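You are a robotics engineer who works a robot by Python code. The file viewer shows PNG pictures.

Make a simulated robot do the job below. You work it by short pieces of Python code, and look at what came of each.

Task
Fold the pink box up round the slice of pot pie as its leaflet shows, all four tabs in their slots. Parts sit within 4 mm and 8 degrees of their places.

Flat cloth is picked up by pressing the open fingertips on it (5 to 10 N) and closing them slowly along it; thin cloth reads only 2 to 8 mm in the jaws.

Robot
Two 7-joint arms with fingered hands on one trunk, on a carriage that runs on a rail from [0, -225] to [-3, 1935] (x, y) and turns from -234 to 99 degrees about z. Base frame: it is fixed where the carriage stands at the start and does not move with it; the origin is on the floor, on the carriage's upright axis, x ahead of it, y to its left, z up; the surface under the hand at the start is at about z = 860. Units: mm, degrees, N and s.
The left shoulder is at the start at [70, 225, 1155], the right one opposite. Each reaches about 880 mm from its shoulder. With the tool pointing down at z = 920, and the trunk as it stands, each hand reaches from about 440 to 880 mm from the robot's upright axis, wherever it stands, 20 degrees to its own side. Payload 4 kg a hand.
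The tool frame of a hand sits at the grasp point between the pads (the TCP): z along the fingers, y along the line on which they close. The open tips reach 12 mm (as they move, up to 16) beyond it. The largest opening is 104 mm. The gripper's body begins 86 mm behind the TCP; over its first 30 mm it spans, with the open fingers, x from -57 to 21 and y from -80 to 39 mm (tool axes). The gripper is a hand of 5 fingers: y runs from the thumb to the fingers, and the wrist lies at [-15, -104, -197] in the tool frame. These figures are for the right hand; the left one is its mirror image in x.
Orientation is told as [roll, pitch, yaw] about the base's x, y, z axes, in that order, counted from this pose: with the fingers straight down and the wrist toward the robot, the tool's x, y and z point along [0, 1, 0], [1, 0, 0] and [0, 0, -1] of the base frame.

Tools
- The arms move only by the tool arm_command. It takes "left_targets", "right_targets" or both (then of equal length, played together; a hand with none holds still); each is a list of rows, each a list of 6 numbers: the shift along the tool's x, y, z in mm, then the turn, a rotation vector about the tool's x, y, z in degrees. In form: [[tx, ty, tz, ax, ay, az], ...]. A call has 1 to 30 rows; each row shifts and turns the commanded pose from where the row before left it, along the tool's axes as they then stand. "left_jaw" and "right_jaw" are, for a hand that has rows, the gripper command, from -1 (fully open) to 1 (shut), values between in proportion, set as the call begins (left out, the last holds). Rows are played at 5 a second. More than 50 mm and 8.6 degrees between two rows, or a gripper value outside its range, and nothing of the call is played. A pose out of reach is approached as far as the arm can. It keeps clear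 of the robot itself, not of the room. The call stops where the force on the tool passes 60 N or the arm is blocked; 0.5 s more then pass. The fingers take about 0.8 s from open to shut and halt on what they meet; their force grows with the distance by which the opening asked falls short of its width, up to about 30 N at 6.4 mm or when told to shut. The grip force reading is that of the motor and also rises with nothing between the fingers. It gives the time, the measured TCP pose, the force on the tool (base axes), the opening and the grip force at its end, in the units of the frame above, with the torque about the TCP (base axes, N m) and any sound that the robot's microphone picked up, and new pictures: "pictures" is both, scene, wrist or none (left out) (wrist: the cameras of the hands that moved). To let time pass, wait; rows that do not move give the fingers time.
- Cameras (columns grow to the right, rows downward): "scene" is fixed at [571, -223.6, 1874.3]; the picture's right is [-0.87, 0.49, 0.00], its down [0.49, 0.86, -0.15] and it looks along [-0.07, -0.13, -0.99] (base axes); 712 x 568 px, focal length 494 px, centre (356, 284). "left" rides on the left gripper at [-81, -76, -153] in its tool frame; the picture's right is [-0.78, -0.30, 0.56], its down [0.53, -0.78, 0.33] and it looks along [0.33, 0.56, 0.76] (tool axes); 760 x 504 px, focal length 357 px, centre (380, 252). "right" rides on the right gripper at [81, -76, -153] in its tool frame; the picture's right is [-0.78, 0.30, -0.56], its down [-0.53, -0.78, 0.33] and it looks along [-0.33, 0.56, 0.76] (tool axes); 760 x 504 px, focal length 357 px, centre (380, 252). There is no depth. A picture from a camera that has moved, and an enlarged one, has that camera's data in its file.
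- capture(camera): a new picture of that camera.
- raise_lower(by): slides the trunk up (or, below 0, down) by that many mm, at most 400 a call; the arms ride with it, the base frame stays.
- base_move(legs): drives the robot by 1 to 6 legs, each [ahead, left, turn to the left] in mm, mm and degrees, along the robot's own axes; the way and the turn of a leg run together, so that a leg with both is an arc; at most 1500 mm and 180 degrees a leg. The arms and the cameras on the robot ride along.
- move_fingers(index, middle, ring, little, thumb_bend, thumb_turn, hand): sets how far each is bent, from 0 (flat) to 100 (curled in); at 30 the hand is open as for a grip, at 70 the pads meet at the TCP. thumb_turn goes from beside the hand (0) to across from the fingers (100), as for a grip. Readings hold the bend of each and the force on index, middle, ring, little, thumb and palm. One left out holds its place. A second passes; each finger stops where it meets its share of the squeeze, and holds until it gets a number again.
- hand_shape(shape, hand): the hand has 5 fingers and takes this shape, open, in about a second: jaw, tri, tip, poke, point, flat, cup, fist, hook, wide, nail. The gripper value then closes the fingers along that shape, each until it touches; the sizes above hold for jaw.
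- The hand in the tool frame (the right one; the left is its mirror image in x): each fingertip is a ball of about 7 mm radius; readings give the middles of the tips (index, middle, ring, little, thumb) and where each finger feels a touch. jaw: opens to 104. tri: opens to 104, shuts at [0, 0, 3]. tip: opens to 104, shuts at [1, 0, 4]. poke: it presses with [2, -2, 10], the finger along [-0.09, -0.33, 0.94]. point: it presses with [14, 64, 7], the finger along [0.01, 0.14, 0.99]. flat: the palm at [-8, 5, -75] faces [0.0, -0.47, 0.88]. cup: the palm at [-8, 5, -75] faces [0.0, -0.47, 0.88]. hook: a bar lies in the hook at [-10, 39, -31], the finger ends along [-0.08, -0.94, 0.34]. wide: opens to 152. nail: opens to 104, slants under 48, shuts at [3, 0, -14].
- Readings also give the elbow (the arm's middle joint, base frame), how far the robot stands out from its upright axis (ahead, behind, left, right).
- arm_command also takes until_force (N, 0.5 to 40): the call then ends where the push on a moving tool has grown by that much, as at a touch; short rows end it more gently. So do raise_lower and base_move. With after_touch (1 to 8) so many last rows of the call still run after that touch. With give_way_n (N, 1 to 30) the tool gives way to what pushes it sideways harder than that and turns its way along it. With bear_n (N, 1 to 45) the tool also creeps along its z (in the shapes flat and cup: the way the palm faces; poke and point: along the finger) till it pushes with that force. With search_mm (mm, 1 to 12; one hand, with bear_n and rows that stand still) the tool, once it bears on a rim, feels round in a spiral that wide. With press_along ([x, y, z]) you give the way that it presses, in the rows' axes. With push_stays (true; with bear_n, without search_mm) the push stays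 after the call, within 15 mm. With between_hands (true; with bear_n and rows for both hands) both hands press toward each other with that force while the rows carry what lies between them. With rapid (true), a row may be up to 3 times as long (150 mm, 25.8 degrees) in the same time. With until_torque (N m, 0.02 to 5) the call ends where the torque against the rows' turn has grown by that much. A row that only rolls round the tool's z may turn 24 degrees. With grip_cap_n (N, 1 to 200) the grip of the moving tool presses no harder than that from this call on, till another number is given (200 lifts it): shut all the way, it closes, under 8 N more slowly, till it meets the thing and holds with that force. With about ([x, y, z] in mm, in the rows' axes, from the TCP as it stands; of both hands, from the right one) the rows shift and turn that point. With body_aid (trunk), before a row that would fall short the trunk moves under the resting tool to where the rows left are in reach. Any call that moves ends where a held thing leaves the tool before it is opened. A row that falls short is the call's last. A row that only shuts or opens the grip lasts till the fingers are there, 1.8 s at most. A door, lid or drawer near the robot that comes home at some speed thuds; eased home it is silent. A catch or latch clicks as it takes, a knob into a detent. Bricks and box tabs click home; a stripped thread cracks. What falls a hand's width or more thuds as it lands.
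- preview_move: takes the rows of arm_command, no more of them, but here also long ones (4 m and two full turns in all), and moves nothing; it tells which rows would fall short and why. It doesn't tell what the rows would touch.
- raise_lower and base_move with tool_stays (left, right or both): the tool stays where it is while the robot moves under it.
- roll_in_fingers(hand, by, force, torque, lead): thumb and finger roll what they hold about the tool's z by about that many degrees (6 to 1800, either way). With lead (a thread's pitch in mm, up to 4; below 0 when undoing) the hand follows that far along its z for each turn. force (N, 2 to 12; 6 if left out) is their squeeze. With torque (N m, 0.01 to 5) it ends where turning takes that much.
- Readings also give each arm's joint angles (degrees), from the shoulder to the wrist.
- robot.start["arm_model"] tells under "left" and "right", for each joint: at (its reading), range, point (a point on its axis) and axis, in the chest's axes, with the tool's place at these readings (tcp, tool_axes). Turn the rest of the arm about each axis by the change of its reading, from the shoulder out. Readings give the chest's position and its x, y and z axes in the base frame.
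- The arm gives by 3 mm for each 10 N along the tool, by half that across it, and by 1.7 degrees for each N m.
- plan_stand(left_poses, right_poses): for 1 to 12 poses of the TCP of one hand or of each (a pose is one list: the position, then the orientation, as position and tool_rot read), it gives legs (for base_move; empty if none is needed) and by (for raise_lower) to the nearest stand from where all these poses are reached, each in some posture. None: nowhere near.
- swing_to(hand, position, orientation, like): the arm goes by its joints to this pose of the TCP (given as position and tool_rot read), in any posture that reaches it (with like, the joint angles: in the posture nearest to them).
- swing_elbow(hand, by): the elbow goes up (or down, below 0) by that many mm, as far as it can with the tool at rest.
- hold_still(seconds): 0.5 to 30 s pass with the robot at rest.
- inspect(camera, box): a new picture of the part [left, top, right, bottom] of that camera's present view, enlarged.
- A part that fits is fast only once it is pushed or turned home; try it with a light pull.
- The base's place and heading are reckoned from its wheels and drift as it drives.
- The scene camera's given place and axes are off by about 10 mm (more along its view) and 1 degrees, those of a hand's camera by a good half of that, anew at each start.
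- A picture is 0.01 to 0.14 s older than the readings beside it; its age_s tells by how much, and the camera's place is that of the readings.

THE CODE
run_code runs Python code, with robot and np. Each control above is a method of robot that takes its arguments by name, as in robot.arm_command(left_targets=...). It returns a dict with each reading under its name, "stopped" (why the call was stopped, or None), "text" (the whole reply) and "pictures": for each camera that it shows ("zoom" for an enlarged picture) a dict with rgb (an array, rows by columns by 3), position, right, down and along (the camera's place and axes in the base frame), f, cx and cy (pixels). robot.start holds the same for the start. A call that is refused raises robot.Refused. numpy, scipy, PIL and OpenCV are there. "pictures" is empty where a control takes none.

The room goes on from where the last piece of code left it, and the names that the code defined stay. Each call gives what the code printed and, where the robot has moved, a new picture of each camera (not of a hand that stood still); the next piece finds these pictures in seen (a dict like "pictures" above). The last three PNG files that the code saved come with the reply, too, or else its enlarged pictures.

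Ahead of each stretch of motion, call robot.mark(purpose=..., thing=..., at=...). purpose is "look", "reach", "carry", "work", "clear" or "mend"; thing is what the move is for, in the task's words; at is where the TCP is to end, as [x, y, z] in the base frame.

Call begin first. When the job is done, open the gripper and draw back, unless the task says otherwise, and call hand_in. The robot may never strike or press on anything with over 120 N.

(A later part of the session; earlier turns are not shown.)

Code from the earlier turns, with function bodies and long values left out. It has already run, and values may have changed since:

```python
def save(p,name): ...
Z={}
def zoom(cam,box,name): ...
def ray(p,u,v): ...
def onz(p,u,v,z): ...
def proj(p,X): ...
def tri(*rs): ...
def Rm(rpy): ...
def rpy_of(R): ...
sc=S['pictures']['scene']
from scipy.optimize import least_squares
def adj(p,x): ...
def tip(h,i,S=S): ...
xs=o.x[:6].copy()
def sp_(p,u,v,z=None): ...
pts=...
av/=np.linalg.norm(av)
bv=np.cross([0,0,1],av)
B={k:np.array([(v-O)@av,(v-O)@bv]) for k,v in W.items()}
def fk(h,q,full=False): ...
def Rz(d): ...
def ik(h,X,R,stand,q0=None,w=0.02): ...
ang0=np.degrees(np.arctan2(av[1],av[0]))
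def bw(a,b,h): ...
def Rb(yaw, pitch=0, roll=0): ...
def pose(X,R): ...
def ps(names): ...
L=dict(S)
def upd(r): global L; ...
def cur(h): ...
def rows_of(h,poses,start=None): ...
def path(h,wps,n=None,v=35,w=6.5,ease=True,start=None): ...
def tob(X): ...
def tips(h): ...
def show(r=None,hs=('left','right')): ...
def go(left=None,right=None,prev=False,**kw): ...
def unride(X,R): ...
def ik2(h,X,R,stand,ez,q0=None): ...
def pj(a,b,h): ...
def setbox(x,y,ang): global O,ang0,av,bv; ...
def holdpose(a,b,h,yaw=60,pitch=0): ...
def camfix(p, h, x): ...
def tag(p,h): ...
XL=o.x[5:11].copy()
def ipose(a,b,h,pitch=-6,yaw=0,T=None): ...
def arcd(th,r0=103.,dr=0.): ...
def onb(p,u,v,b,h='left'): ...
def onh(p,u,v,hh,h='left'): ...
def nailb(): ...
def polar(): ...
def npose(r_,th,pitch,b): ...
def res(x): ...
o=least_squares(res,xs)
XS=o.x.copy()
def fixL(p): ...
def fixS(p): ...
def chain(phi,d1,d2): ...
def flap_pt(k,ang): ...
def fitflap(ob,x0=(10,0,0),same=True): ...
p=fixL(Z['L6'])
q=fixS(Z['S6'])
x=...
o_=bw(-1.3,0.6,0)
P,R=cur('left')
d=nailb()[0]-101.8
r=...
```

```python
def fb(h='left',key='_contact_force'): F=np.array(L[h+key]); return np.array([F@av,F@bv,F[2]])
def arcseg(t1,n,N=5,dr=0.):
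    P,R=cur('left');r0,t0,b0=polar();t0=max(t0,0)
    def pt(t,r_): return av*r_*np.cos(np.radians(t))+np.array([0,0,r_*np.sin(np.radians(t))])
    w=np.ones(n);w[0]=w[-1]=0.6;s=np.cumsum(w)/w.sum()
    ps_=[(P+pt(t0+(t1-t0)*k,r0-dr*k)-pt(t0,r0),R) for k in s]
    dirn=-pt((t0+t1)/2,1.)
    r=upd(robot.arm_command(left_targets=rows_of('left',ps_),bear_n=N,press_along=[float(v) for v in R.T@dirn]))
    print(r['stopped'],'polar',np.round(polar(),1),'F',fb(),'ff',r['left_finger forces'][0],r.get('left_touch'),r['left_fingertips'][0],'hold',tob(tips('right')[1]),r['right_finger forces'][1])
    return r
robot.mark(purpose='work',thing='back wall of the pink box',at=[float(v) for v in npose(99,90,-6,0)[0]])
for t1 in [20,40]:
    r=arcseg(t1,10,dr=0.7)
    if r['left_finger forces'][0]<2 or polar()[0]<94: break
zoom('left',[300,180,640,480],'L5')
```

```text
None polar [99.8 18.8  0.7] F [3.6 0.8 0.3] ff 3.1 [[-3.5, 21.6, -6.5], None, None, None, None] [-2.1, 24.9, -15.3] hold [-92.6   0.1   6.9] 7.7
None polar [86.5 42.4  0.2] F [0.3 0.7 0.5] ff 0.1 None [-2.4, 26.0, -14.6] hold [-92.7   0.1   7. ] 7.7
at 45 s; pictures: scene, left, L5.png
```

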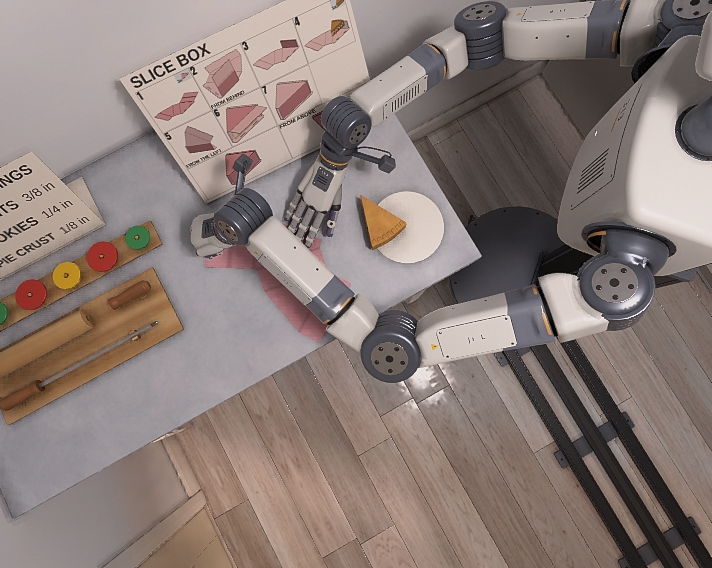

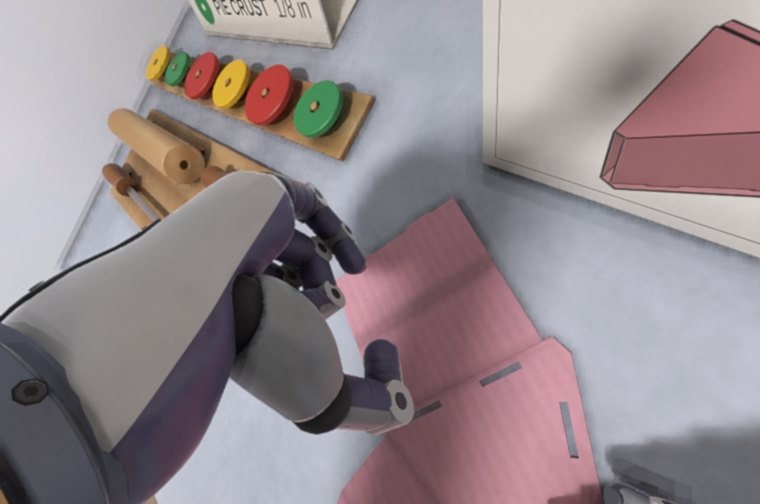

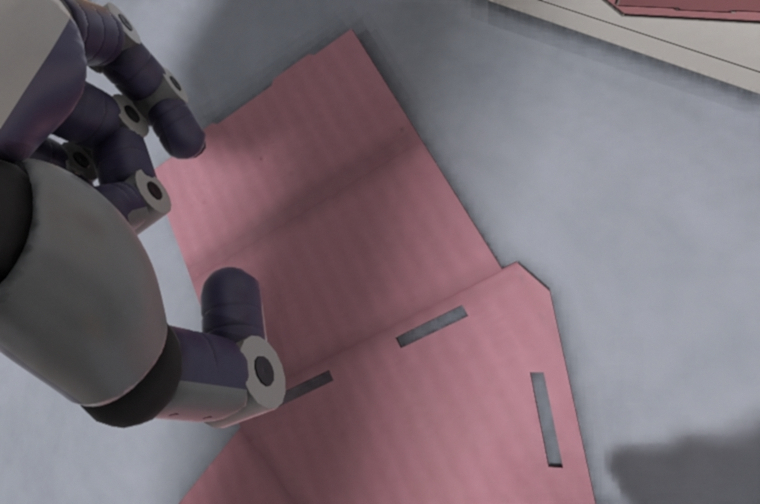

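```python
zoom('scene',[190,195,310,290],'S6')
zoom('right',[480,100,680,232],'R7')
```

```text
at 45 s; pictures: S6.png, R7.png
```

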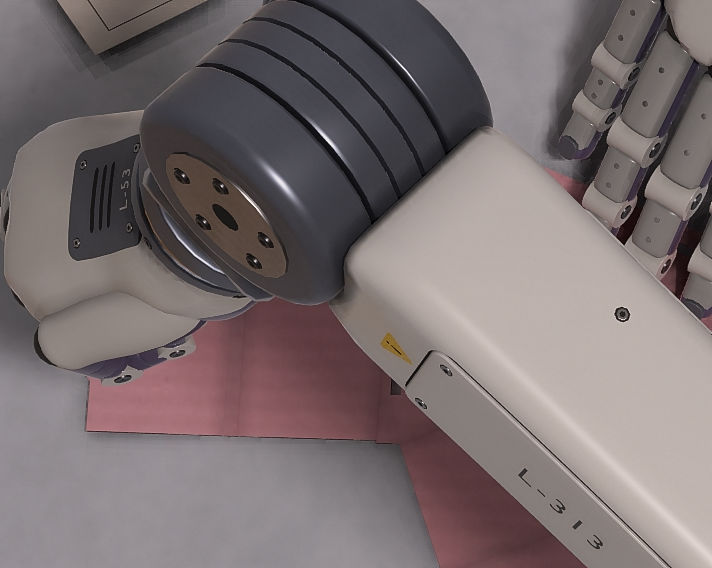

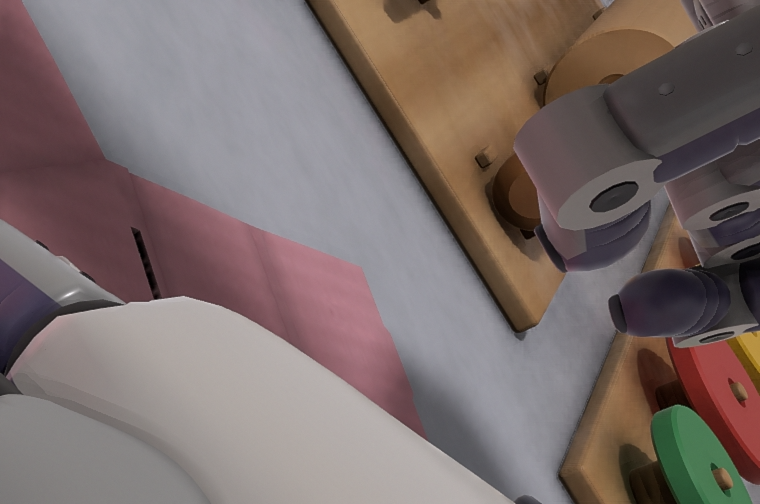

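```python
p=fixL(Z['L5']);q=fixS(Z['S6']);w_=Z['R7']
x=fitflap([('endR',p,351,30),('endL',p,155,168),('c1R',p,423,141),('flapR0',p,502,267),('hingeR',p,518,262),('baseC',p,550,288),('sideB',p,238,432),('endL',q,86,431),('c1L',q,239,437),('flapL0',q,375,441),('sideB',q,400,444)])
print(chain(x[3],x[4],x[4]))
for uv in [(104,158),(128,172),(252,227),(269,234),(362,266)]: print(onb(w_,*uv,55.5,'right'),onh(w_,*uv,1.5,'right'))
```

```text
shift [-1.4  0.4  0. ] angles [-1.5  1.1  1.1] rms 0.67
[array([0. , 1.5]), array([49.1,  0.3]), array([56. ,  0.2]), array([103.6,   0.8])]
[-12.9  55.5   4.1] [-7.8 59.   1.5]
[-2.8 55.5  3.3] [ 0.9 57.9  1.5]
[49.3 55.5  3.2] [53.3 57.7  1.5]
[57.  55.5  3.3] [61.5 57.9  1.5]
[99.4 55.5  5.8] [111.8  61.3   1.5]
at 45 s; pictures: none, as the robot has not moved
```

```python
o_=bw(-1.4,0.4,0);setbox(o_[0],o_[1],ang0)
p=seen['left']
for uv in [(374,96),(340,158),(484,162)]: print(onh(p,*uv,0))
for uv in [(162,243),(152,221),(152,267),(183,327),(207,202)]: print(tob(onz(fixS(sc),*uv,865)))
robot.mark(purpose='mend',thing='back flap of the pink box',at=[float(v) for v in ipose(114,-12,8)[0]])
r=upd(robot.move_fingers(hand='left',middle=0,ring=0,little=0,thumb_bend=0)); print(r['left_fingertips'],r['left_bend'])
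```

```text
[233.1 -42.9   0. ]
[203.3   9.5   0. ]
[112.7 -83.6   0. ]
[198.7   7.    5. ]
[224.9 -40.5   5. ]
[215.2  59.7   5. ]
[138.1 184.1   5. ]
[109.4 -86.6   5. ]
[[-1.3, 27.7, -13.5], [9.5, -2.5, -40.6], [26.6, -7.9, -47.8], [37.1, -9.0, -56.0], [-0.1, -37.0, -7.6]] [65.0, 89.0, 91.0, 92.0, 38.0, 100.0]
at 46 s; pictures: scene, left
```

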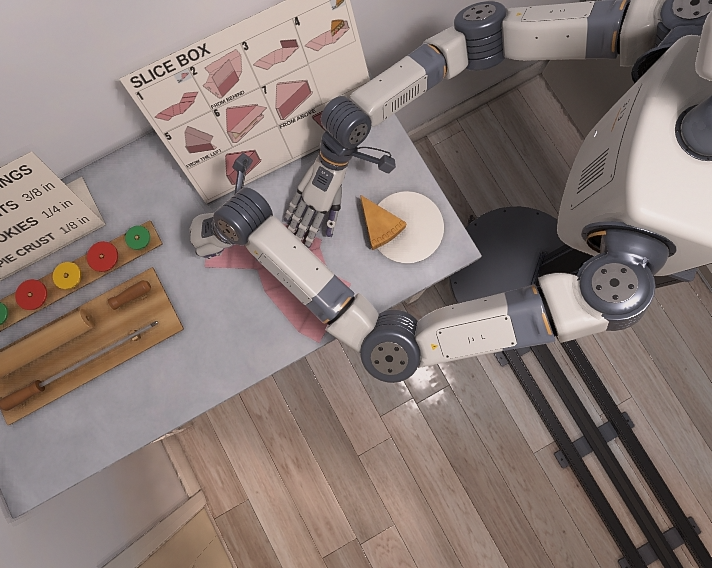

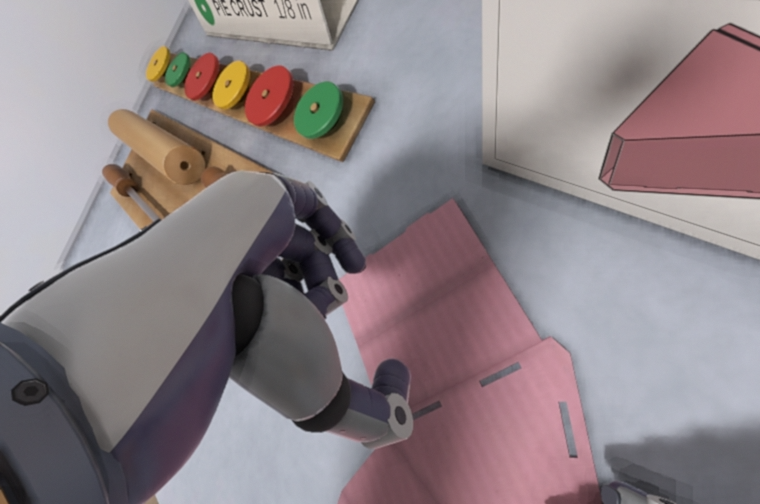

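```python
r=upd(robot.hold_still(seconds=0.5)); print(r['left_fingertips'],r['left_bend'],r['left_finger forces'],r['time_s'])
```

```text
[[-1.3, 27.7, -13.5], [10.3, -1.1, -37.5], [26.6, -7.0, -46.2], [38.2, -9.2, -52.8], [0.4, -43.0, -5.9]] [65.0, 87.0, 90.0, 91.0, 38.0, 100.0] [0.0, 0.0, 0.0, 0.1, 0.1, 0.0] 46.3
at 46 s; pictures: scene, left
```

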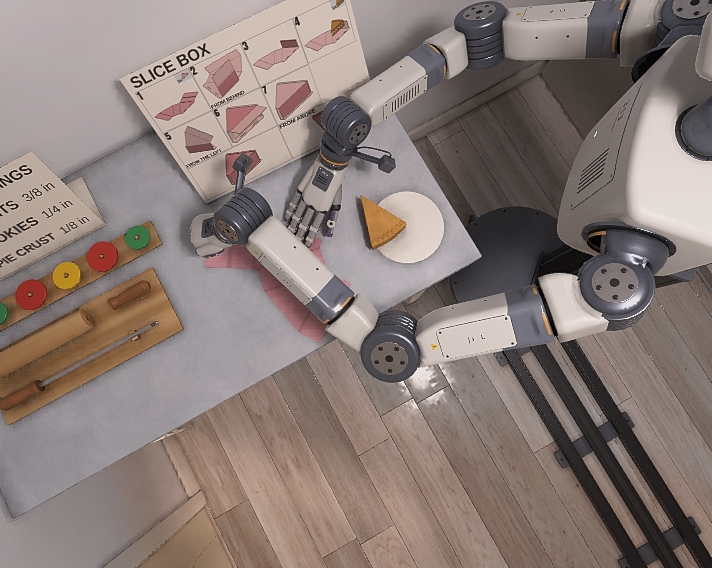

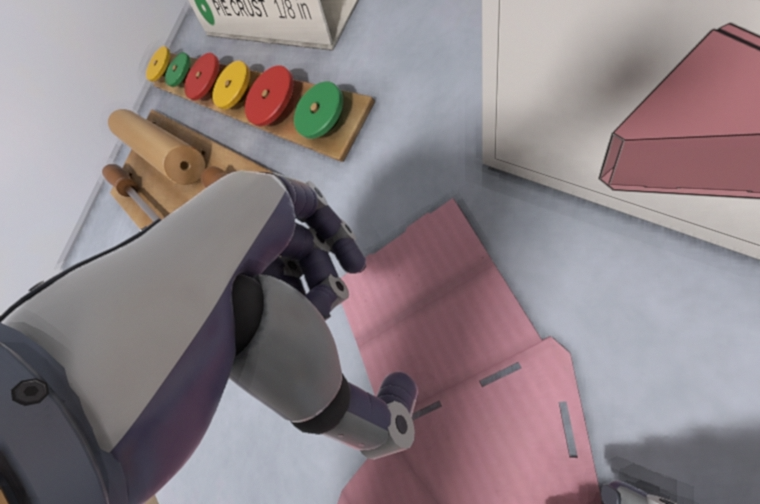

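```python
IT=np.array([-1.3,27.7,-13.5])
r=go(path('left',[ipose(106,-18,60,2)],n=4),grip_cap_n=200); print(r['left_fingertips'],r['left_bend'])
if r['left_bend'][1]>15:
    r=upd(robot.move_fingers(hand='left',middle=0,ring=0,little=0,thumb_bend=0)); print(r['left_fingertips'],r['left_bend'])
```

```text
stopped: None t 47.8 {'right_still pressing with': 8, 'right_touch': [None, [-10.7, 106.3, -15.1], None, None, None], "left joints allow a turn about the tool's z of": [70.0, -60.0]}
left pos [724.7, -592.9, 904.6] box [ 78.5 -15.9  44.6] rot [-0.2, -1.7, -31.1] F [-0.7, 0.8, 0.1] T [-0.06, -0.02, -0.01] w 89.1 g 0.1 ff [0.1, 0.0, 0.0, 0.0, 0.0, 0.0]
    elbow [521.0, -231.4, 1050.0] q [66.5, 30.5, -52.8, 61.7, 35.2, -70.8, 41.9] chest z 1156.2
    tips(box) [[104.1, -18.1, 58.5], [118.8, -4.8, 52.9], [107.2, 11.6, 59.3], [100.1, 26.1, 71.3], [2.6, 0.9, 50.6]]
[[-2.3, 26.0, -13.1], [10.9, 40.6, -7.1], [27.4, 29.2, -13.9], [41.8, 22.6, -26.2], [17.0, -75.6, -8.3]] [65.0, 49.0, 59.0, 65.0, 0.0, 100.0]
[[-2.3, 26.0, -13.1], [9.5, 79.3, -6.9], [30.0, 72.2, -12.1], [48.1, 57.6, -27.1], [17.0, -75.6, -8.3]] [65.0, 18.0, 22.0, 30.0, 0.0, 100.0]
at 49 s; pictures: scene, left
```

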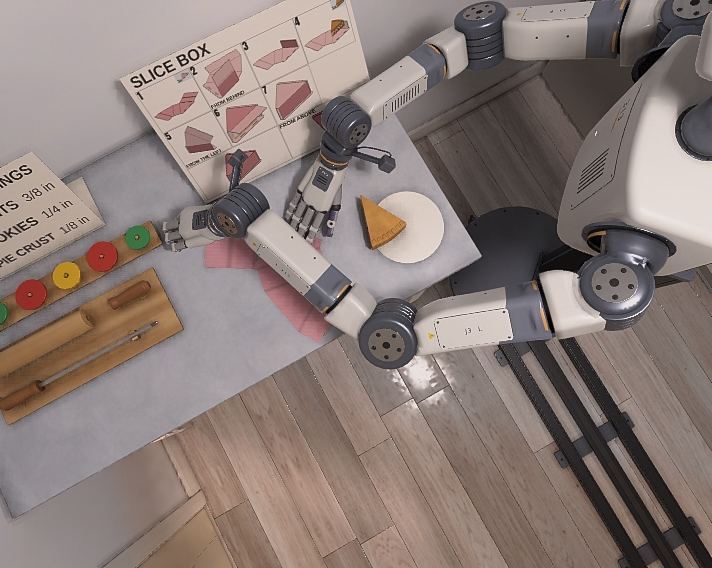

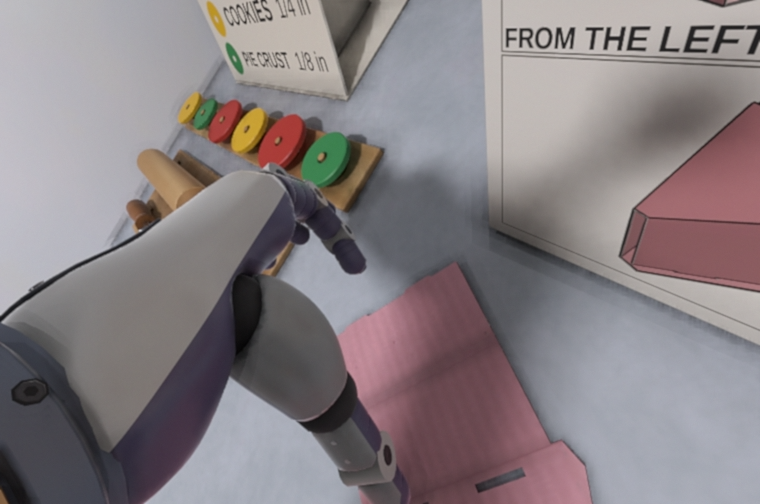

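```python
r=upd(robot.move_fingers(hand='left',thumb_turn=40,thumb_bend=20)); print(r['left_fingertips'],r['left_bend']); show(None,['left'])
```

```text
[[-2.3, 26.0, -13.1], [10.2, 102.1, -16.3], [31.9, 95.0, -20.6], [52.3, 76.9, -36.7], [-54.8, -66.1, -14.8]] [65.0, 3.0, 2.0, 0.0, 21.0, 63.0]
left pos [725.1, -592.9, 903.4] box [ 78.8 -15.7  43.4] rot [-0.1, -1.7, -31.1] F [-0.3, 0.4, 0.3] T [-0.01, 0.03, -0.02] w 92.2 g 0.1 ff [0.1, 0.0, 0.1, 0.1, 0.1, 0.1]
    elbow [520.7, -228.4, 1042.6] q [66.5, 30.6, -52.8, 61.9, 35.2, -70.9, 41.9] chest z 1156.2
    tips(box) [[104.4, -17.9, 57.3], [180.3, -5.1, 62.7], [173.0, 16.6, 66.8], [154.4, 36.9, 82.3], [12.5, -70.7, 56.3]]
at 50 s; pictures: scene, left
```

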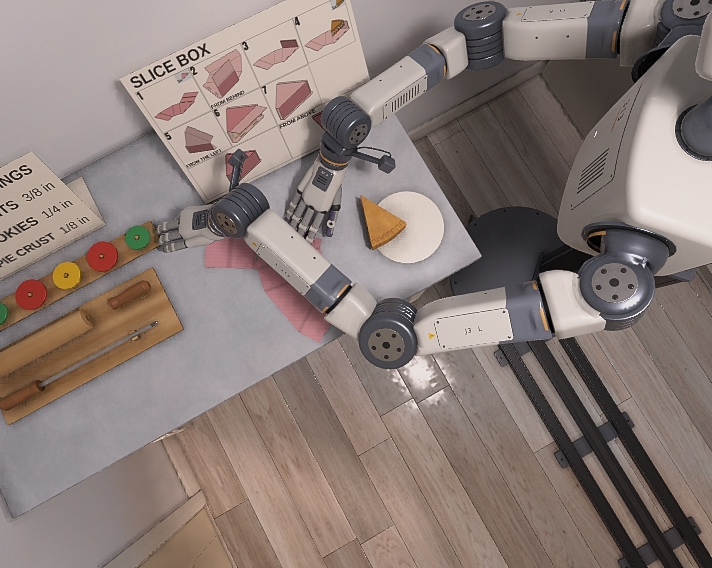

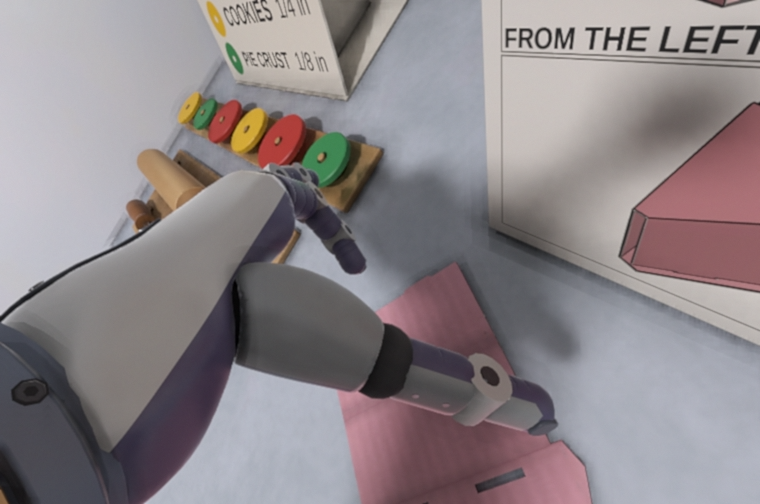

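```python
IT=np.array([-2.3,26.0,-13.1])
r=go(path('left',[ipose(114,-2,22,1)],n=6)); print(r['left_fingertips'],r['left_bend'])
print(tips('left'))
```

```text
stopped: None t 52.2 {'right_still pressing with': 8, 'right_touch': [None, [-10.9, 106.8, -14.7], None, None, None], "left joints allow a turn about the tool's z of": [60.0, -60.0]}
left pos [740.4, -584.8, 869.5] box [87.7 -0.8  9.5] rot [-0.1, -1.3, -31.2] F [0.0, 0.0, 0.4] T [0.0, 0.0, 0.0] w 105.1 g 0.1 ff [0.1, 0.1, 0.0, 0.0, 0.0, 0.1]
    elbow [516.4, -225.7, 1035.5] q [64.3, 30.4, -52.5, 57.8, 35.2, -66.1, 39.9] chest z 1156.2
    tips(box) [[113.4, -3.1, 23.2], [193.0, 10.2, 32.0], [185.3, 31.9, 35.8], [163.6, 51.7, 47.8], [27.6, -84.1, 43.7]]
[[-2.3, 26.0, -13.1], [10.8, 105.8, -20.1], [32.5, 98.3, -24.1], [52.3, 76.9, -36.7], [-83.2, -59.4, -35.4]] [65.0, 0.0, 0.0, 0.0, 29.0, 40.0]
[[ 761.2 -600.1  883.2]
 [ 836.1 -630.1  892. ]
 [ 840.9 -607.6  895.8]
 [ 832.6 -579.4  907.8]
 [ 645.8 -624.7  903.7]]
at 52 s; pictures: scene, left
```

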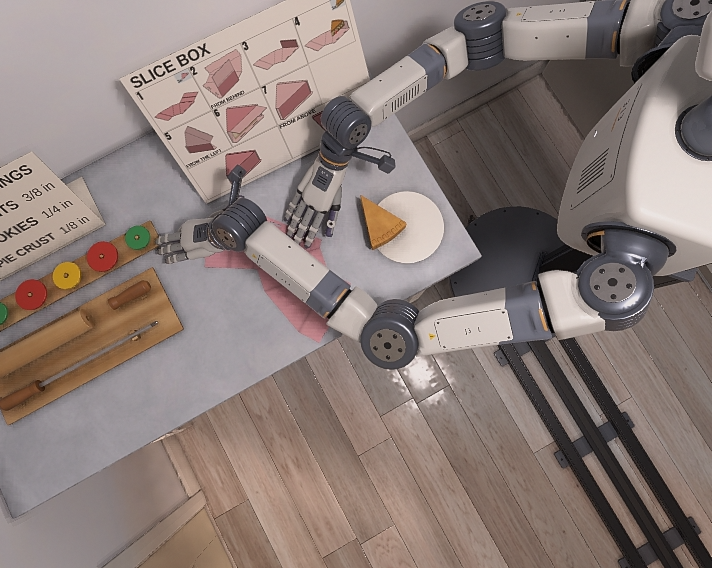

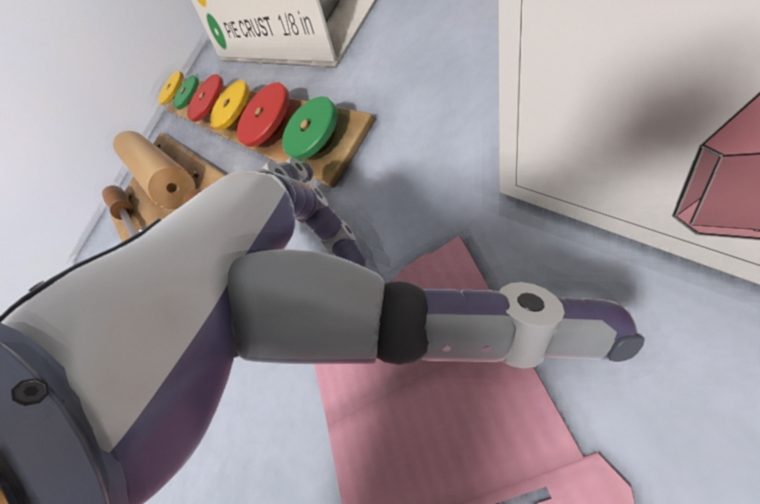

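```python
NT=np.array([-2.3,22.2,-5.8])
r=go(path('left',[ipose(112,-8,3,1)],n=5,ease=False),until_force=2)
P,R=cur('left');d=nailb()[0]-103.0;print(nailb(),d)
robot.mark(purpose='work',thing='back wall of the pink box',at=[float(v) for v in npose(100,16,1,-8)[0]])
r=go([(P-av*s,R) for s in np.linspace(0,d+1.0,5)[1:]],bear_n=2.5,press_along=[float(v) for v in R.T@np.array([0,0,-1.])]); print(r['left_fingertips'][0],nailb(),fb(),r.get('left_touch'))
if fb()[0]>2:
    r=arcseg(16,8,dr=0.5)
zoom('right',[480,100,680,232],'R7')
```

```text
stopped: stopped in row 5 (left hand): the force on the tool changed by as much as was asked; the commanded pose now lies on the row's line, as far along as the tool got t 54.0 {'left_touch': [[-5.5, 22.9, -6.0], None, None, None, None], 'right_still pressing with': 8, 'right_touch': [None, [-11.9, 106.3, -14.7], None, None, None], "left joints allow a turn about the tool's z of": [60.0, -50.0], 'stopped in row 5 (left hand)': "the force on the tool changed by as much as was asked; the commanded pose now lies on the row's line, as far along as the tool got"}
left pos [736.4, -588.2, 854.0] box [86.  -5.8 -6. ] rot [-0.1, -0.9, -31.7] F [0.2, -0.1, 0.6] T [-0.01, -0.04, 0.0] w 105.0 g 0.9 ff [0.6, 0.0, 0.1, 0.1, 0.0, 0.0]
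    elbow [516.3, -230.9, 1029.3] q [63.2, 29.4, -52.5, 56.4, 34.8, -64.6, 39.7] chest z 1156.2
    tips(box) [[111.7, -8.5, 9.0], [191.6, 4.3, 15.7], [184.2, 26.0, 19.6], [162.7, 46.0, 31.8], [25.5, -88.5, 28.6]]
[108.1  -8.3   0.2] 5.11504932887965
stopped: None t 55.3 {'left_touch': [[-4.5, 24.1, -6.9], None, None, None, None], 'right_still pressing with': 8, 'right_touch': [None, [-10.1, 106.1, -14.3], None, None, None], "left joints allow a turn about the tool's z of": [60.0, -60.0]}
left pos [732.7, -585.0, 853.7] box [81.2 -5.  -6.3] rot [-0.1, -1.1, -31.6] F [1.9, -1.1, 2.8] T [-0.01, -0.05, 0.02] w 106.0 g 2.0 ff [3.4, 0.0, 0.1, 0.0, 0.0, 0.1]
    elbow [517.0, -223.4, 1027.4] q [62.5, 30.2, -52.4, 58.5, 34.4, -65.1, 40.6] chest z 1156.2
    tips(box) [[108.3, -7.2, 8.5], [186.7, 5.3, 15.8], [179.2, 27.0, 19.6], [157.7, 47.0, 31.8], [20.7, -87.8, 28.1]]
[-2.1, 27.4, -14.3] [103.3  -7.4  -0.1] [2.2 0.  2.8] [[-4.5, 24.1, -6.9], None, None, None, None]
None polar [98.8 14.1 -8.2] F [3.4 0.1 1. ] ff 2.8 [[3.8, 24.8, -6.8], None, None, None, None] [-0.6, 29.1, -12.8] hold [-89.8  -0.6   7.4] 8.4
at 57 s; pictures: scene, left, R7.png
```

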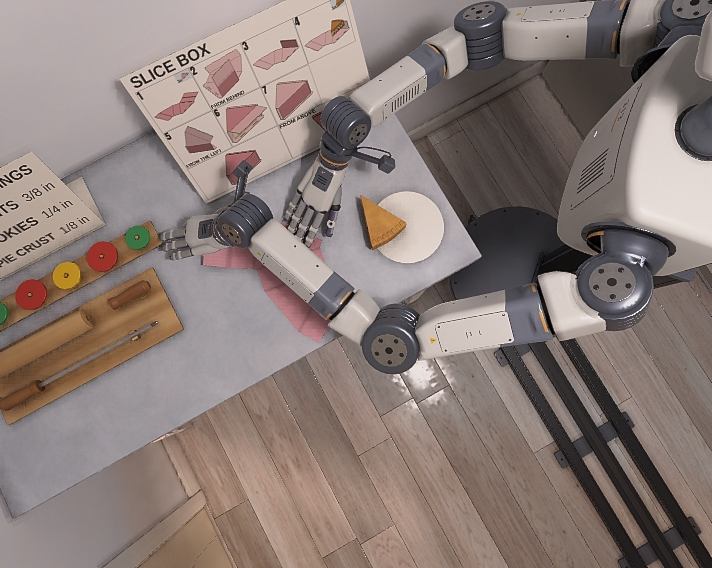

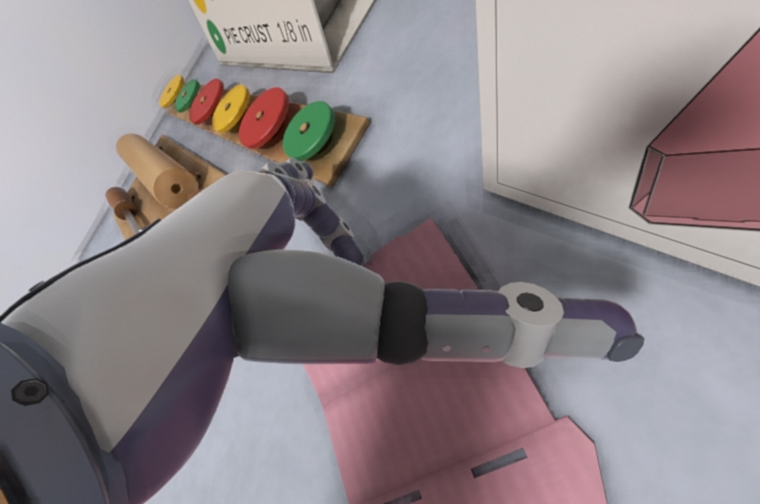

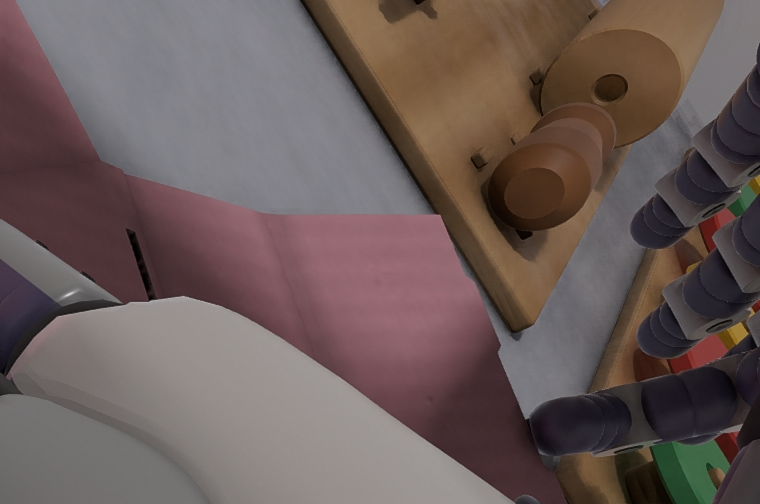

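```python
w_=Z['R7']
for uv in [(100,160),(124,174),(255,210),(273,214),(441,215)]: print(onb(w_,*uv,55.5,'right'))
print(w_['position'],tob(w_['position']))
p=fixL(seen['left'])
for uv in [(566,417),(593,444),(555,421)]: print(tob(onz(p,*uv,861.5)))
```

```text
[-6.7 55.5  3.5]
[ 3.5 55.5  2.7]
[49.9 55.5  8.1]
[56.4 55.5  9.2]
[103.1  55.5  29. ]
[ 380.8 -503.5  994.1] [-261.8 -118.2  134.1]
[ -0.4 -58.8   1.5]
[-11.6 -62.5   1.5]
[ -0.2 -54.2   1.5]
at 57 s; pictures: none, as the robot has not moved
```

```python
def mf(**kw):
    r=upd(robot.move_fingers(hand='left',**kw)); print(r['left_bend'],r['left_finger forces'],r['left_fingertips'][:4],r.get('left_touch'),fb()); return r
r=mf(middle=30,ring=30,little=30)
r=mf(middle=50,ring=50,little=45)
zoom('right',[480,100,680,232],'R7')
```

```text
[62.0, 27.0, 30.0, 28.0, 23.0, 39.0] [3.1, 0.0, 0.1, 0.0, 0.1, 0.0] [[-1.4, 28.7, -12.7], [11.8, 62.8, 3.9], [26.8, 60.0, -0.2], [44.2, 58.7, -19.9]] [[3.4, 25.0, -5.8], None, None, None, None] [ 2.4 -0.2  0.6]
[62.0, 49.0, 50.0, 45.0, 25.0, 40.0] [3.0, 0.1, 0.0, 0.0, 0.0, 0.0] [[-1.4, 28.7, -12.7], [11.6, 35.4, 3.8], [28.4, 33.4, -0.3], [42.5, 43.0, -13.0]] [[2.6, 25.2, -8.2], None, None, None, None] [3.4 1.  0. ]
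at 60 s; pictures: scene, R7.png
```

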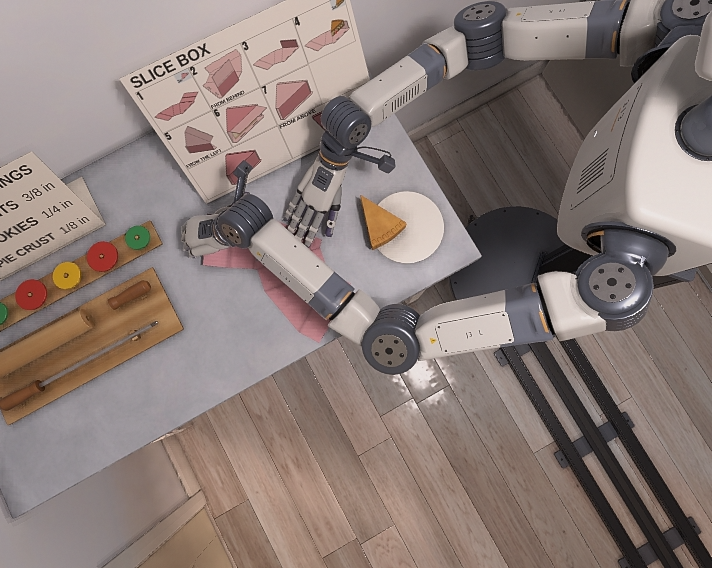

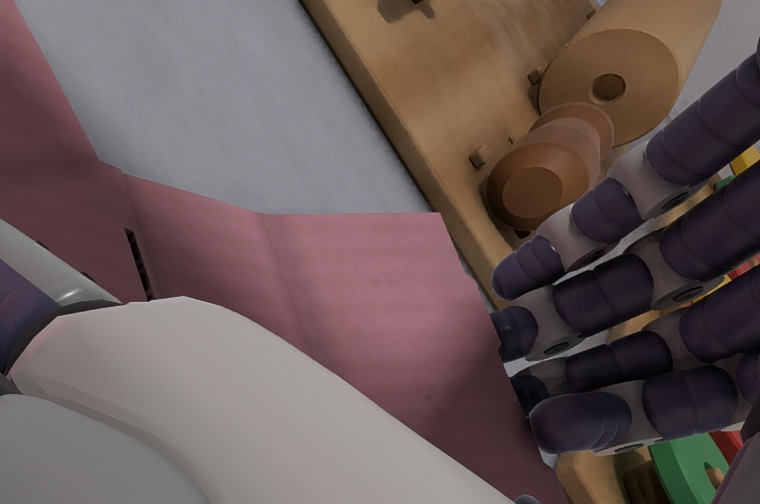

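```python
r=mf(middle=57,ring=54)
zoom('right',[480,100,680,232],'R7')
```

```text
[62.0, 55.0, 53.0, 45.0, 24.0, 40.0] [2.8, 0.0, 0.3, 0.1, 0.0, 0.0] [[-1.4, 28.7, -12.7], [11.5, 26.9, 3.3], [28.7, 29.3, 1.4], [42.5, 43.0, -13.0]] [[2.8, 25.8, -7.2], None, None, None, None] [ 2.9 -0.5  0.5]
at 61 s; pictures: scene, R7.png
```

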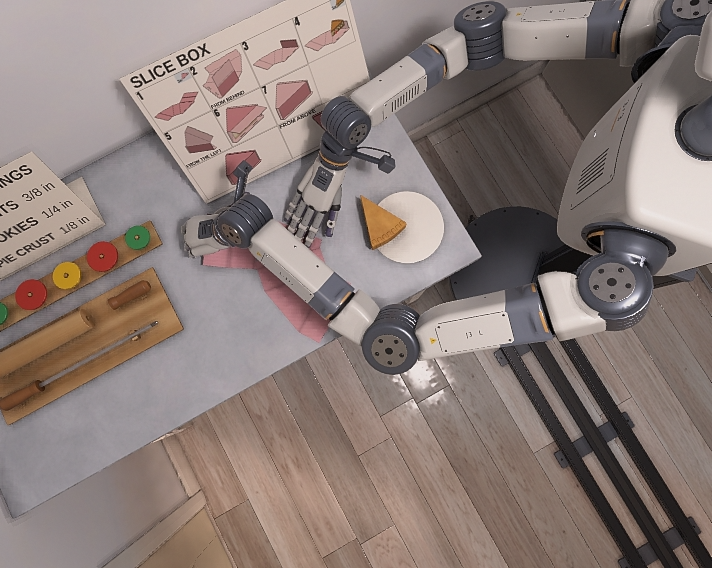

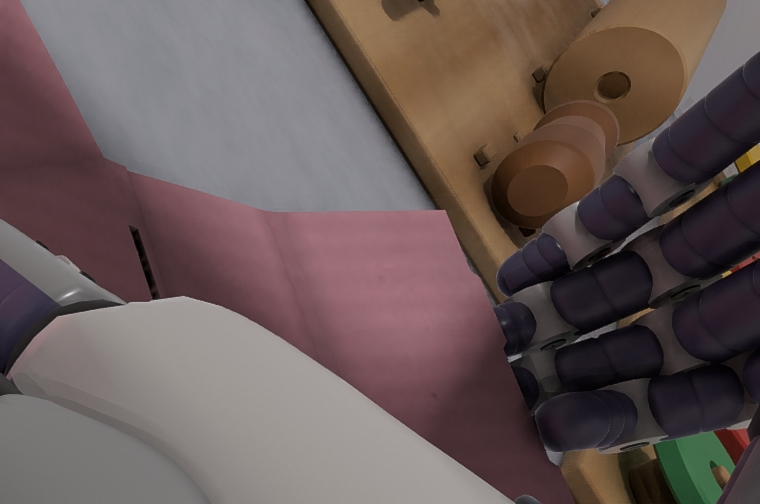

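```python
r=mf(middle=62,ring=57)
zoom('right',[480,100,680,232],'R7')
```

```text
[63.0, 62.0, 55.0, 45.0, 24.0, 40.0] [2.0, 0.6, 0.0, 0.1, 0.0, 0.0] [[-3.1, 28.9, -13.7], [11.0, 18.1, 2.7], [27.8, 26.5, -0.2], [42.5, 43.0, -13.0]] [[-0.5, 26.2, -10.8], [10.4, 25.0, -9.3], None, None, None] [1.3 0.1 0.7]
at 63 s; pictures: scene, R7.png
```

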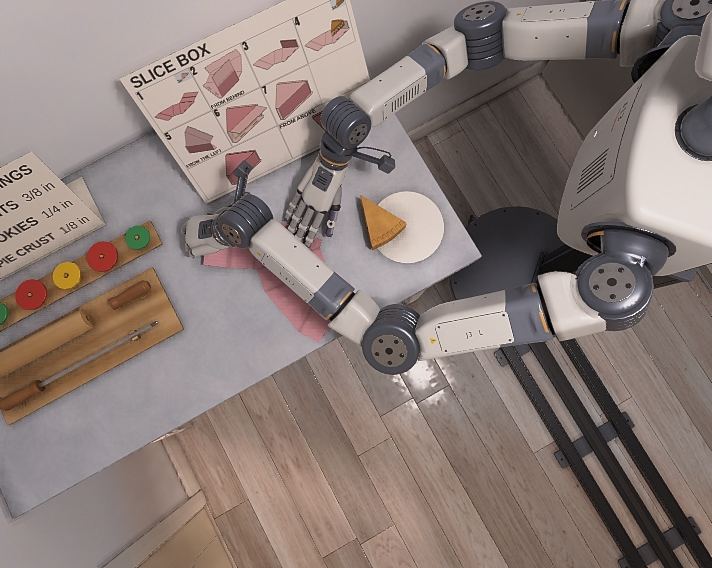

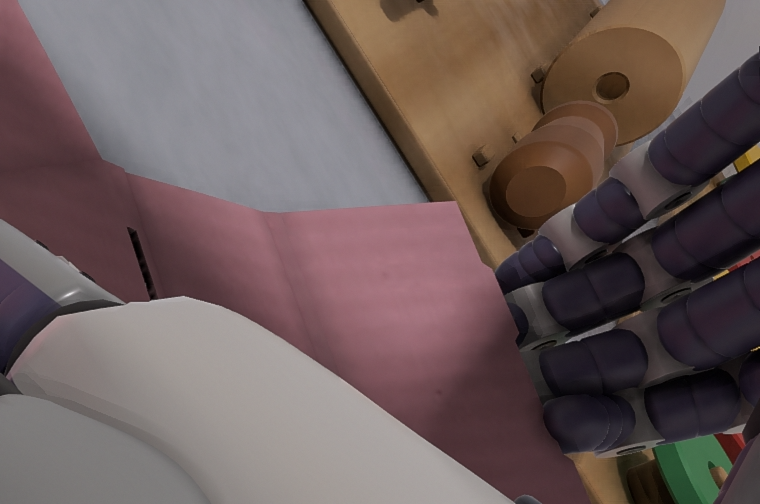

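```python
MTL=np.array(L['left_fingertips'][1])
def fpolar(i=1): n_=tob(tips('left')[i]); return np.hypot(n_[0],n_[2]-1.5),np.degrees(np.arctan2(n_[2]-1.5,n_[0])),n_[1]
def fpose(r_,th,pitch,b,T): t=np.radians(th); return ipose(r_*np.cos(t),b,1.5+r_*np.sin(t),pitch,0,T)
r0,t0,b0=fpolar();print(r0,t0,b0)
ths=[t0+3,t0+8,t0+15,32,41,50,59,68,77,85,91,94]
rs=np.interp(ths,[t0,28,45,70,94],[r0,r0,r0-3,82,76])
ps_=[fpose(a,t,1,b0,MTL) for a,t in zip(rs,ths)]
robot.mark(purpose='work',thing='back wall of the pink box',at=[float(v) for v in ps_[-1][0]])
r=go(ps_+[ps_[-1]]*2); print(fpolar(),fb(key='_mean force'),r.get('left_touch')); show(None,['right'])
zoom('right',[440,0,760,212],'R7')
```

```text
92.698668335907 9.509342936078772 5.144857939384186
stopped: None t 66.0 {'left_mean force': [0.6, -0.2, 0.57], 'left_touch': [None, [12.2, 14.3, 7.2], None, None, None], 'right_mean force': [-0.88, 0.23, 7.7], 'right_still pressing with': 8, 'right_touch': [None, [-11.0, 105.8, -14.4], None, None, None], "left joints allow a turn about the tool's z of": [130.0, -120.0]}
left pos [643.0, -529.9, 940.8] box [-24.1  -4.5  80.8] rot [0.4, -1.1, -31.1] F [0.7, -0.7, -0.2] T [-0.02, 0.0, -0.04] w 105.4 g 0.1 ff [0.0, 0.5, 0.0, 0.0, 0.0, 0.0]
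    elbow [532.5, -159.7, 1034.3] q [60.0, 41.7, -49.5, 92.9, 36.2, -87.1, 52.8] chest z 1157.5
    tips(box) [[2.6, -6.2, 95.8], [-4.2, 7.2, 76.0], [2.3, 23.4, 81.7], [18.5, 38.0, 94.9], [-83.8, -88.2, 114.5]]
(np.float64(74.58127943775223), np.float64(93.23839684409835), np.float64(7.185310159820022)) [0.6 0.1 0.6] [None, [12.2, 14.3, 7.2], None, None, None]
right pos [490.9, -534.3, 844.3] box [-151.7  -87.3  -15.7] rot [-0.3, -1.7, 28.8] F [-0.5, 0.8, 7.3] T [0.34, -0.8, 0.09] w 0.0 g 0.0 ff [0.1, 7.8, 0.1, 0.0, 0.1, 0.0]
    elbow [85.8, -640.6, 1009.3] q [62.9, 1.0, -68.4, 67.4, 70.2, -60.5, -21.8] chest z 1157.5
    tips(box) [[-115.2, 1.5, 12.6], [-90.4, -1.3, 7.2], [-75.7, -18.2, 10.5], [-67.4, -51.0, 21.5], [-159.0, -20.2, 32.5]]
at 66 s; pictures: scene, left, R7.png
```

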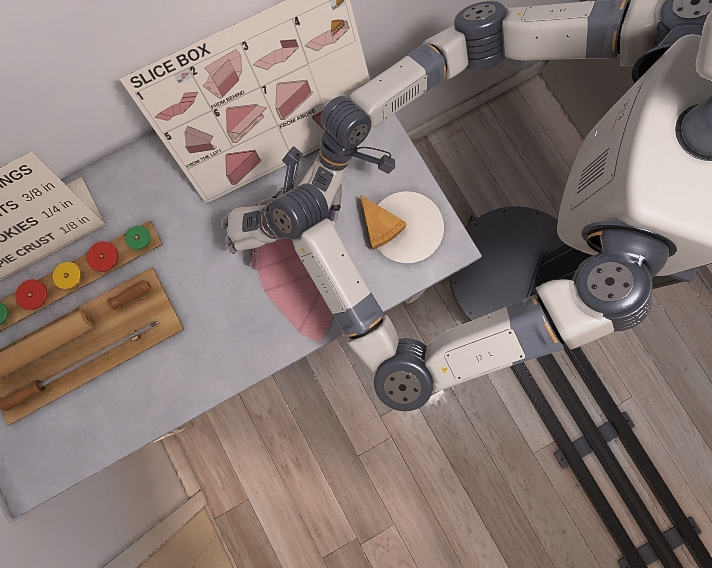

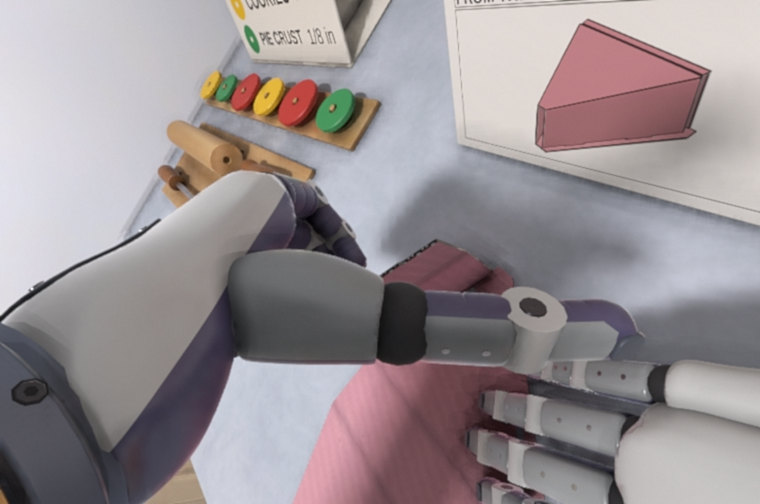

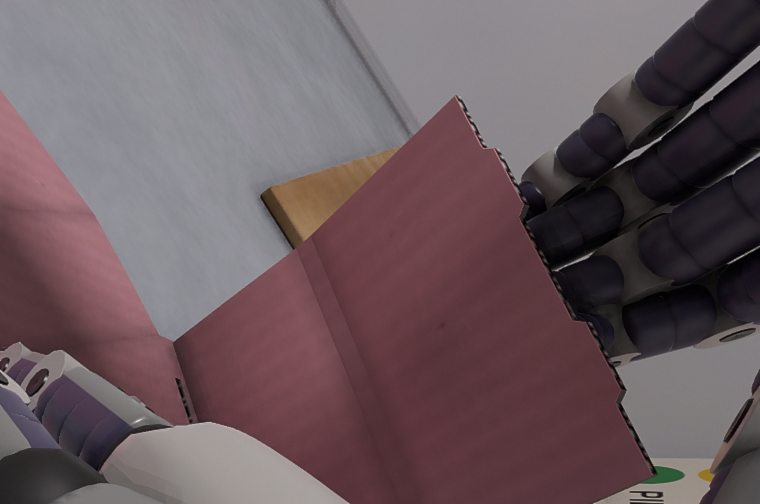

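```python
w_=Z['R7']
def prof(w_,uvs,b=55.5):
    Q=np.array([onb(w_,*uv,b,'right') for uv in uvs])[:,[0,2]];print(Q.round(1).tolist())
    D=np.diff(Q,axis=0);print('len',np.hypot(*D.T),'ang',np.degrees(np.arctan2(D[:,1],D[:,0]))%360)
prof(w_,[(173,343),(298,248),(314,235),(457,96)])
print(onb(w_,653,474,-55.2,'right'))
```

```text
[[0.5, 1.9], [-3.9, 52.0], [-4.8, 57.7], [-20.0, 104.1]]
len [50.3  5.8 48.8] ang [ 95.   98.7 108.1]
[-15.7 -55.2 103.4]
at 66 s; pictures: none, as the robot has not moved
```

```python
robot.mark(purpose='reach',thing='top edge of the back flap',at=[float(v) for v in bw(86,0,98)])
r=upd(robot.hand_shape(shape='wide',hand='left')); print(r['left_fingertips'],r['left_bend'],r['left_grip_width']); show(None,['left'])
zoom('right',[440,0,760,212],'R7')
```

```text
[[-3.9, 80.0, -14.0], [11.5, 80.5, -11.6], [26.6, 77.9, -13.2], [45.4, 72.8, -31.9], [-3.5, -84.4, -15.1]] [16.0, 18.0, 17.0, 7.0, 0.0, 82.0] 126.9
left pos [643.0, -529.9, 940.8] box [-24.1  -4.5  80.8] rot [0.2, -1.1, -31.2] F [0.3, -0.2, -0.2] T [-0.01, -0.01, 0.0] w 126.9 g 0.1 ff [0.1, 0.0, 0.1, 0.1, 0.0, 0.0]
    elbow [531.8, -160.1, 1035.9] q [60.0, 41.7, -49.5, 92.9, 36.2, -87.1, 52.8] chest z 1157.5
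    tips(box) [[55.7, -8.3, 96.3], [56.2, 7.1, 94.0], [53.5, 22.2, 95.6], [48.0, 40.9, 114.2], [-108.7, -8.2, 94.3]]
at 67 s; pictures: scene, left, R7.png
```

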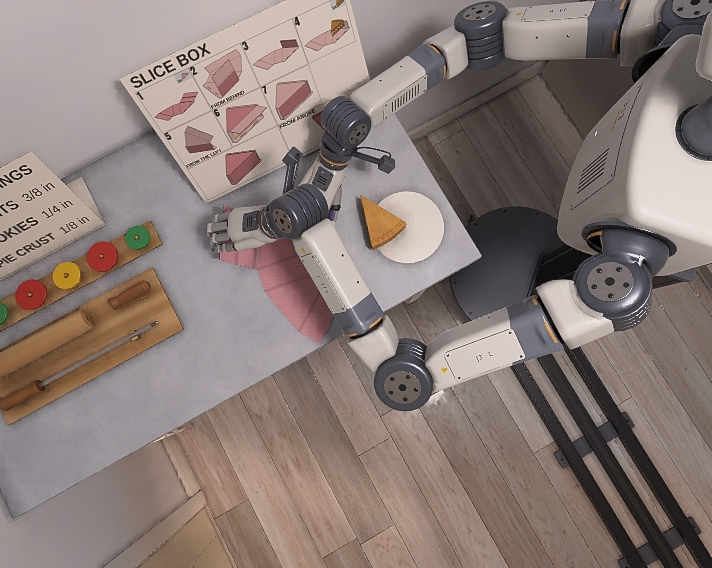

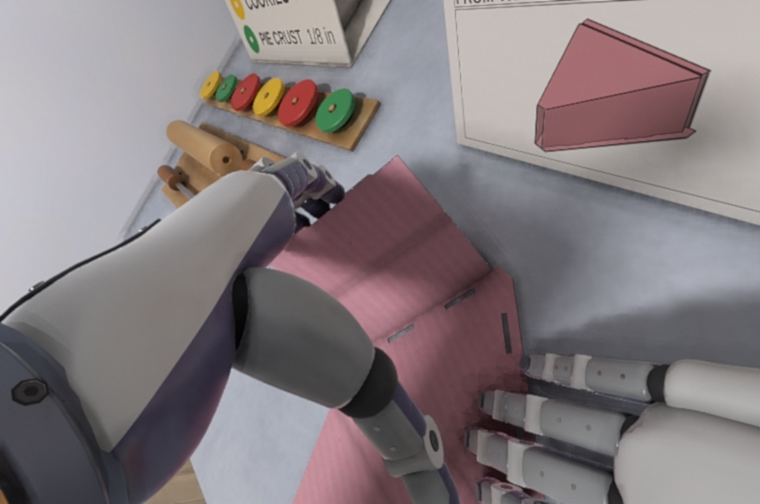

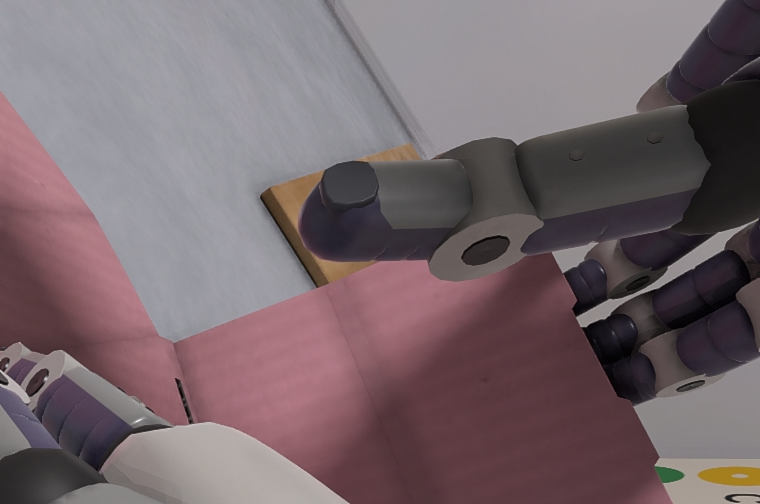

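```python
w_=Z['R7']
prof(w_,[(173,343),(317,289),(332,284),(400,261)])
print([onb(w_,*uv,b,'right') for uv,b in [((575,316),16.7),((617,397),-16.5),((578,303),17.5)]])
p=fixL(seen['left'])
x=fitflap([('endR',p,397,155),('c1R',p,449,218),('flapR0',p,494,269),('hingeR',p,499,266),('baseC',p,512,277),('c1L',w_,317,289),('flapL0',w_,173,343)],x0=(60,0,0))
print(chain(x[3],x[4],x[4]))
```

```text
[[0.3, 2.1], [23.5, 44.3], [26.1, 48.3], [37.4, 65.8]]
len [48.2  4.7 20.8] ang [61.3 56.6 57.2]
[array([54.8, 16.7, 96.1]), array([ 41.8, -16.5,  97.5]), array([48.9, 17.5, 98.7])]
shift [-0.1  0.   0.4] angles [60.9  4.8  4.8] rms 0.43
[array([0. , 1.5]), array([23.9, 44.4]), array([26.7, 50.7]), array([42.6, 95.6])]
at 67 s; pictures: none, as the robot has not moved
```

```python
TT=np.array([-0.6,-59.1,2.4])
def tpose(a,h,b=0,pitch=0,T=None): return ipose(a,b,h,pitch,0,TT if T is None else T)
r=go(path('left',[tpose(-40,112),tpose(20,120),tpose(47,114)],n=7),left_jaw=-0.37); print(r['left_fingertips'],r['left_bend'])
zoom('right',[440,0,760,212],'R7')
```

```text
stopped: None t 69.0 {'right_still pressing with': 8, 'right_touch': [None, [-9.8, 106.1, -14.8], None, None, None], "left joints allow a turn about the tool's z of": [50.0, -50.0]}
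left pos [755.8, -595.3, 976.3] box [106.3  -1.8 116.3] rot [0.1, 0.1, -31.1] F [0.8, -0.4, 0.2] T [0.01, 0.01, 0.02] w 104.4 g 0.0 ff [0.0, 0.0, 0.1, 0.0, 0.0, 0.0]
    elbow [521.0, -261.7, 1094.2] q [75.6, 26.8, -48.8, 50.2, 37.6, -74.8, 31.6] chest z 1157.5
    tips(box) [[164.4, -8.0, 113.6], [165.1, 9.3, 112.3], [165.0, 25.7, 115.2], [162.3, 41.7, 135.6], [47.2, -1.4, 114.6]]
[[-6.4, 58.1, 2.6], [10.9, 58.9, 3.9], [27.3, 58.8, 1.0], [43.3, 56.1, -19.3], [0.6, -59.1, 1.8]] [30.0, 30.0, 30.0, 31.0, 33.0, 97.0]
at 69 s; pictures: scene, left, R7.png
```

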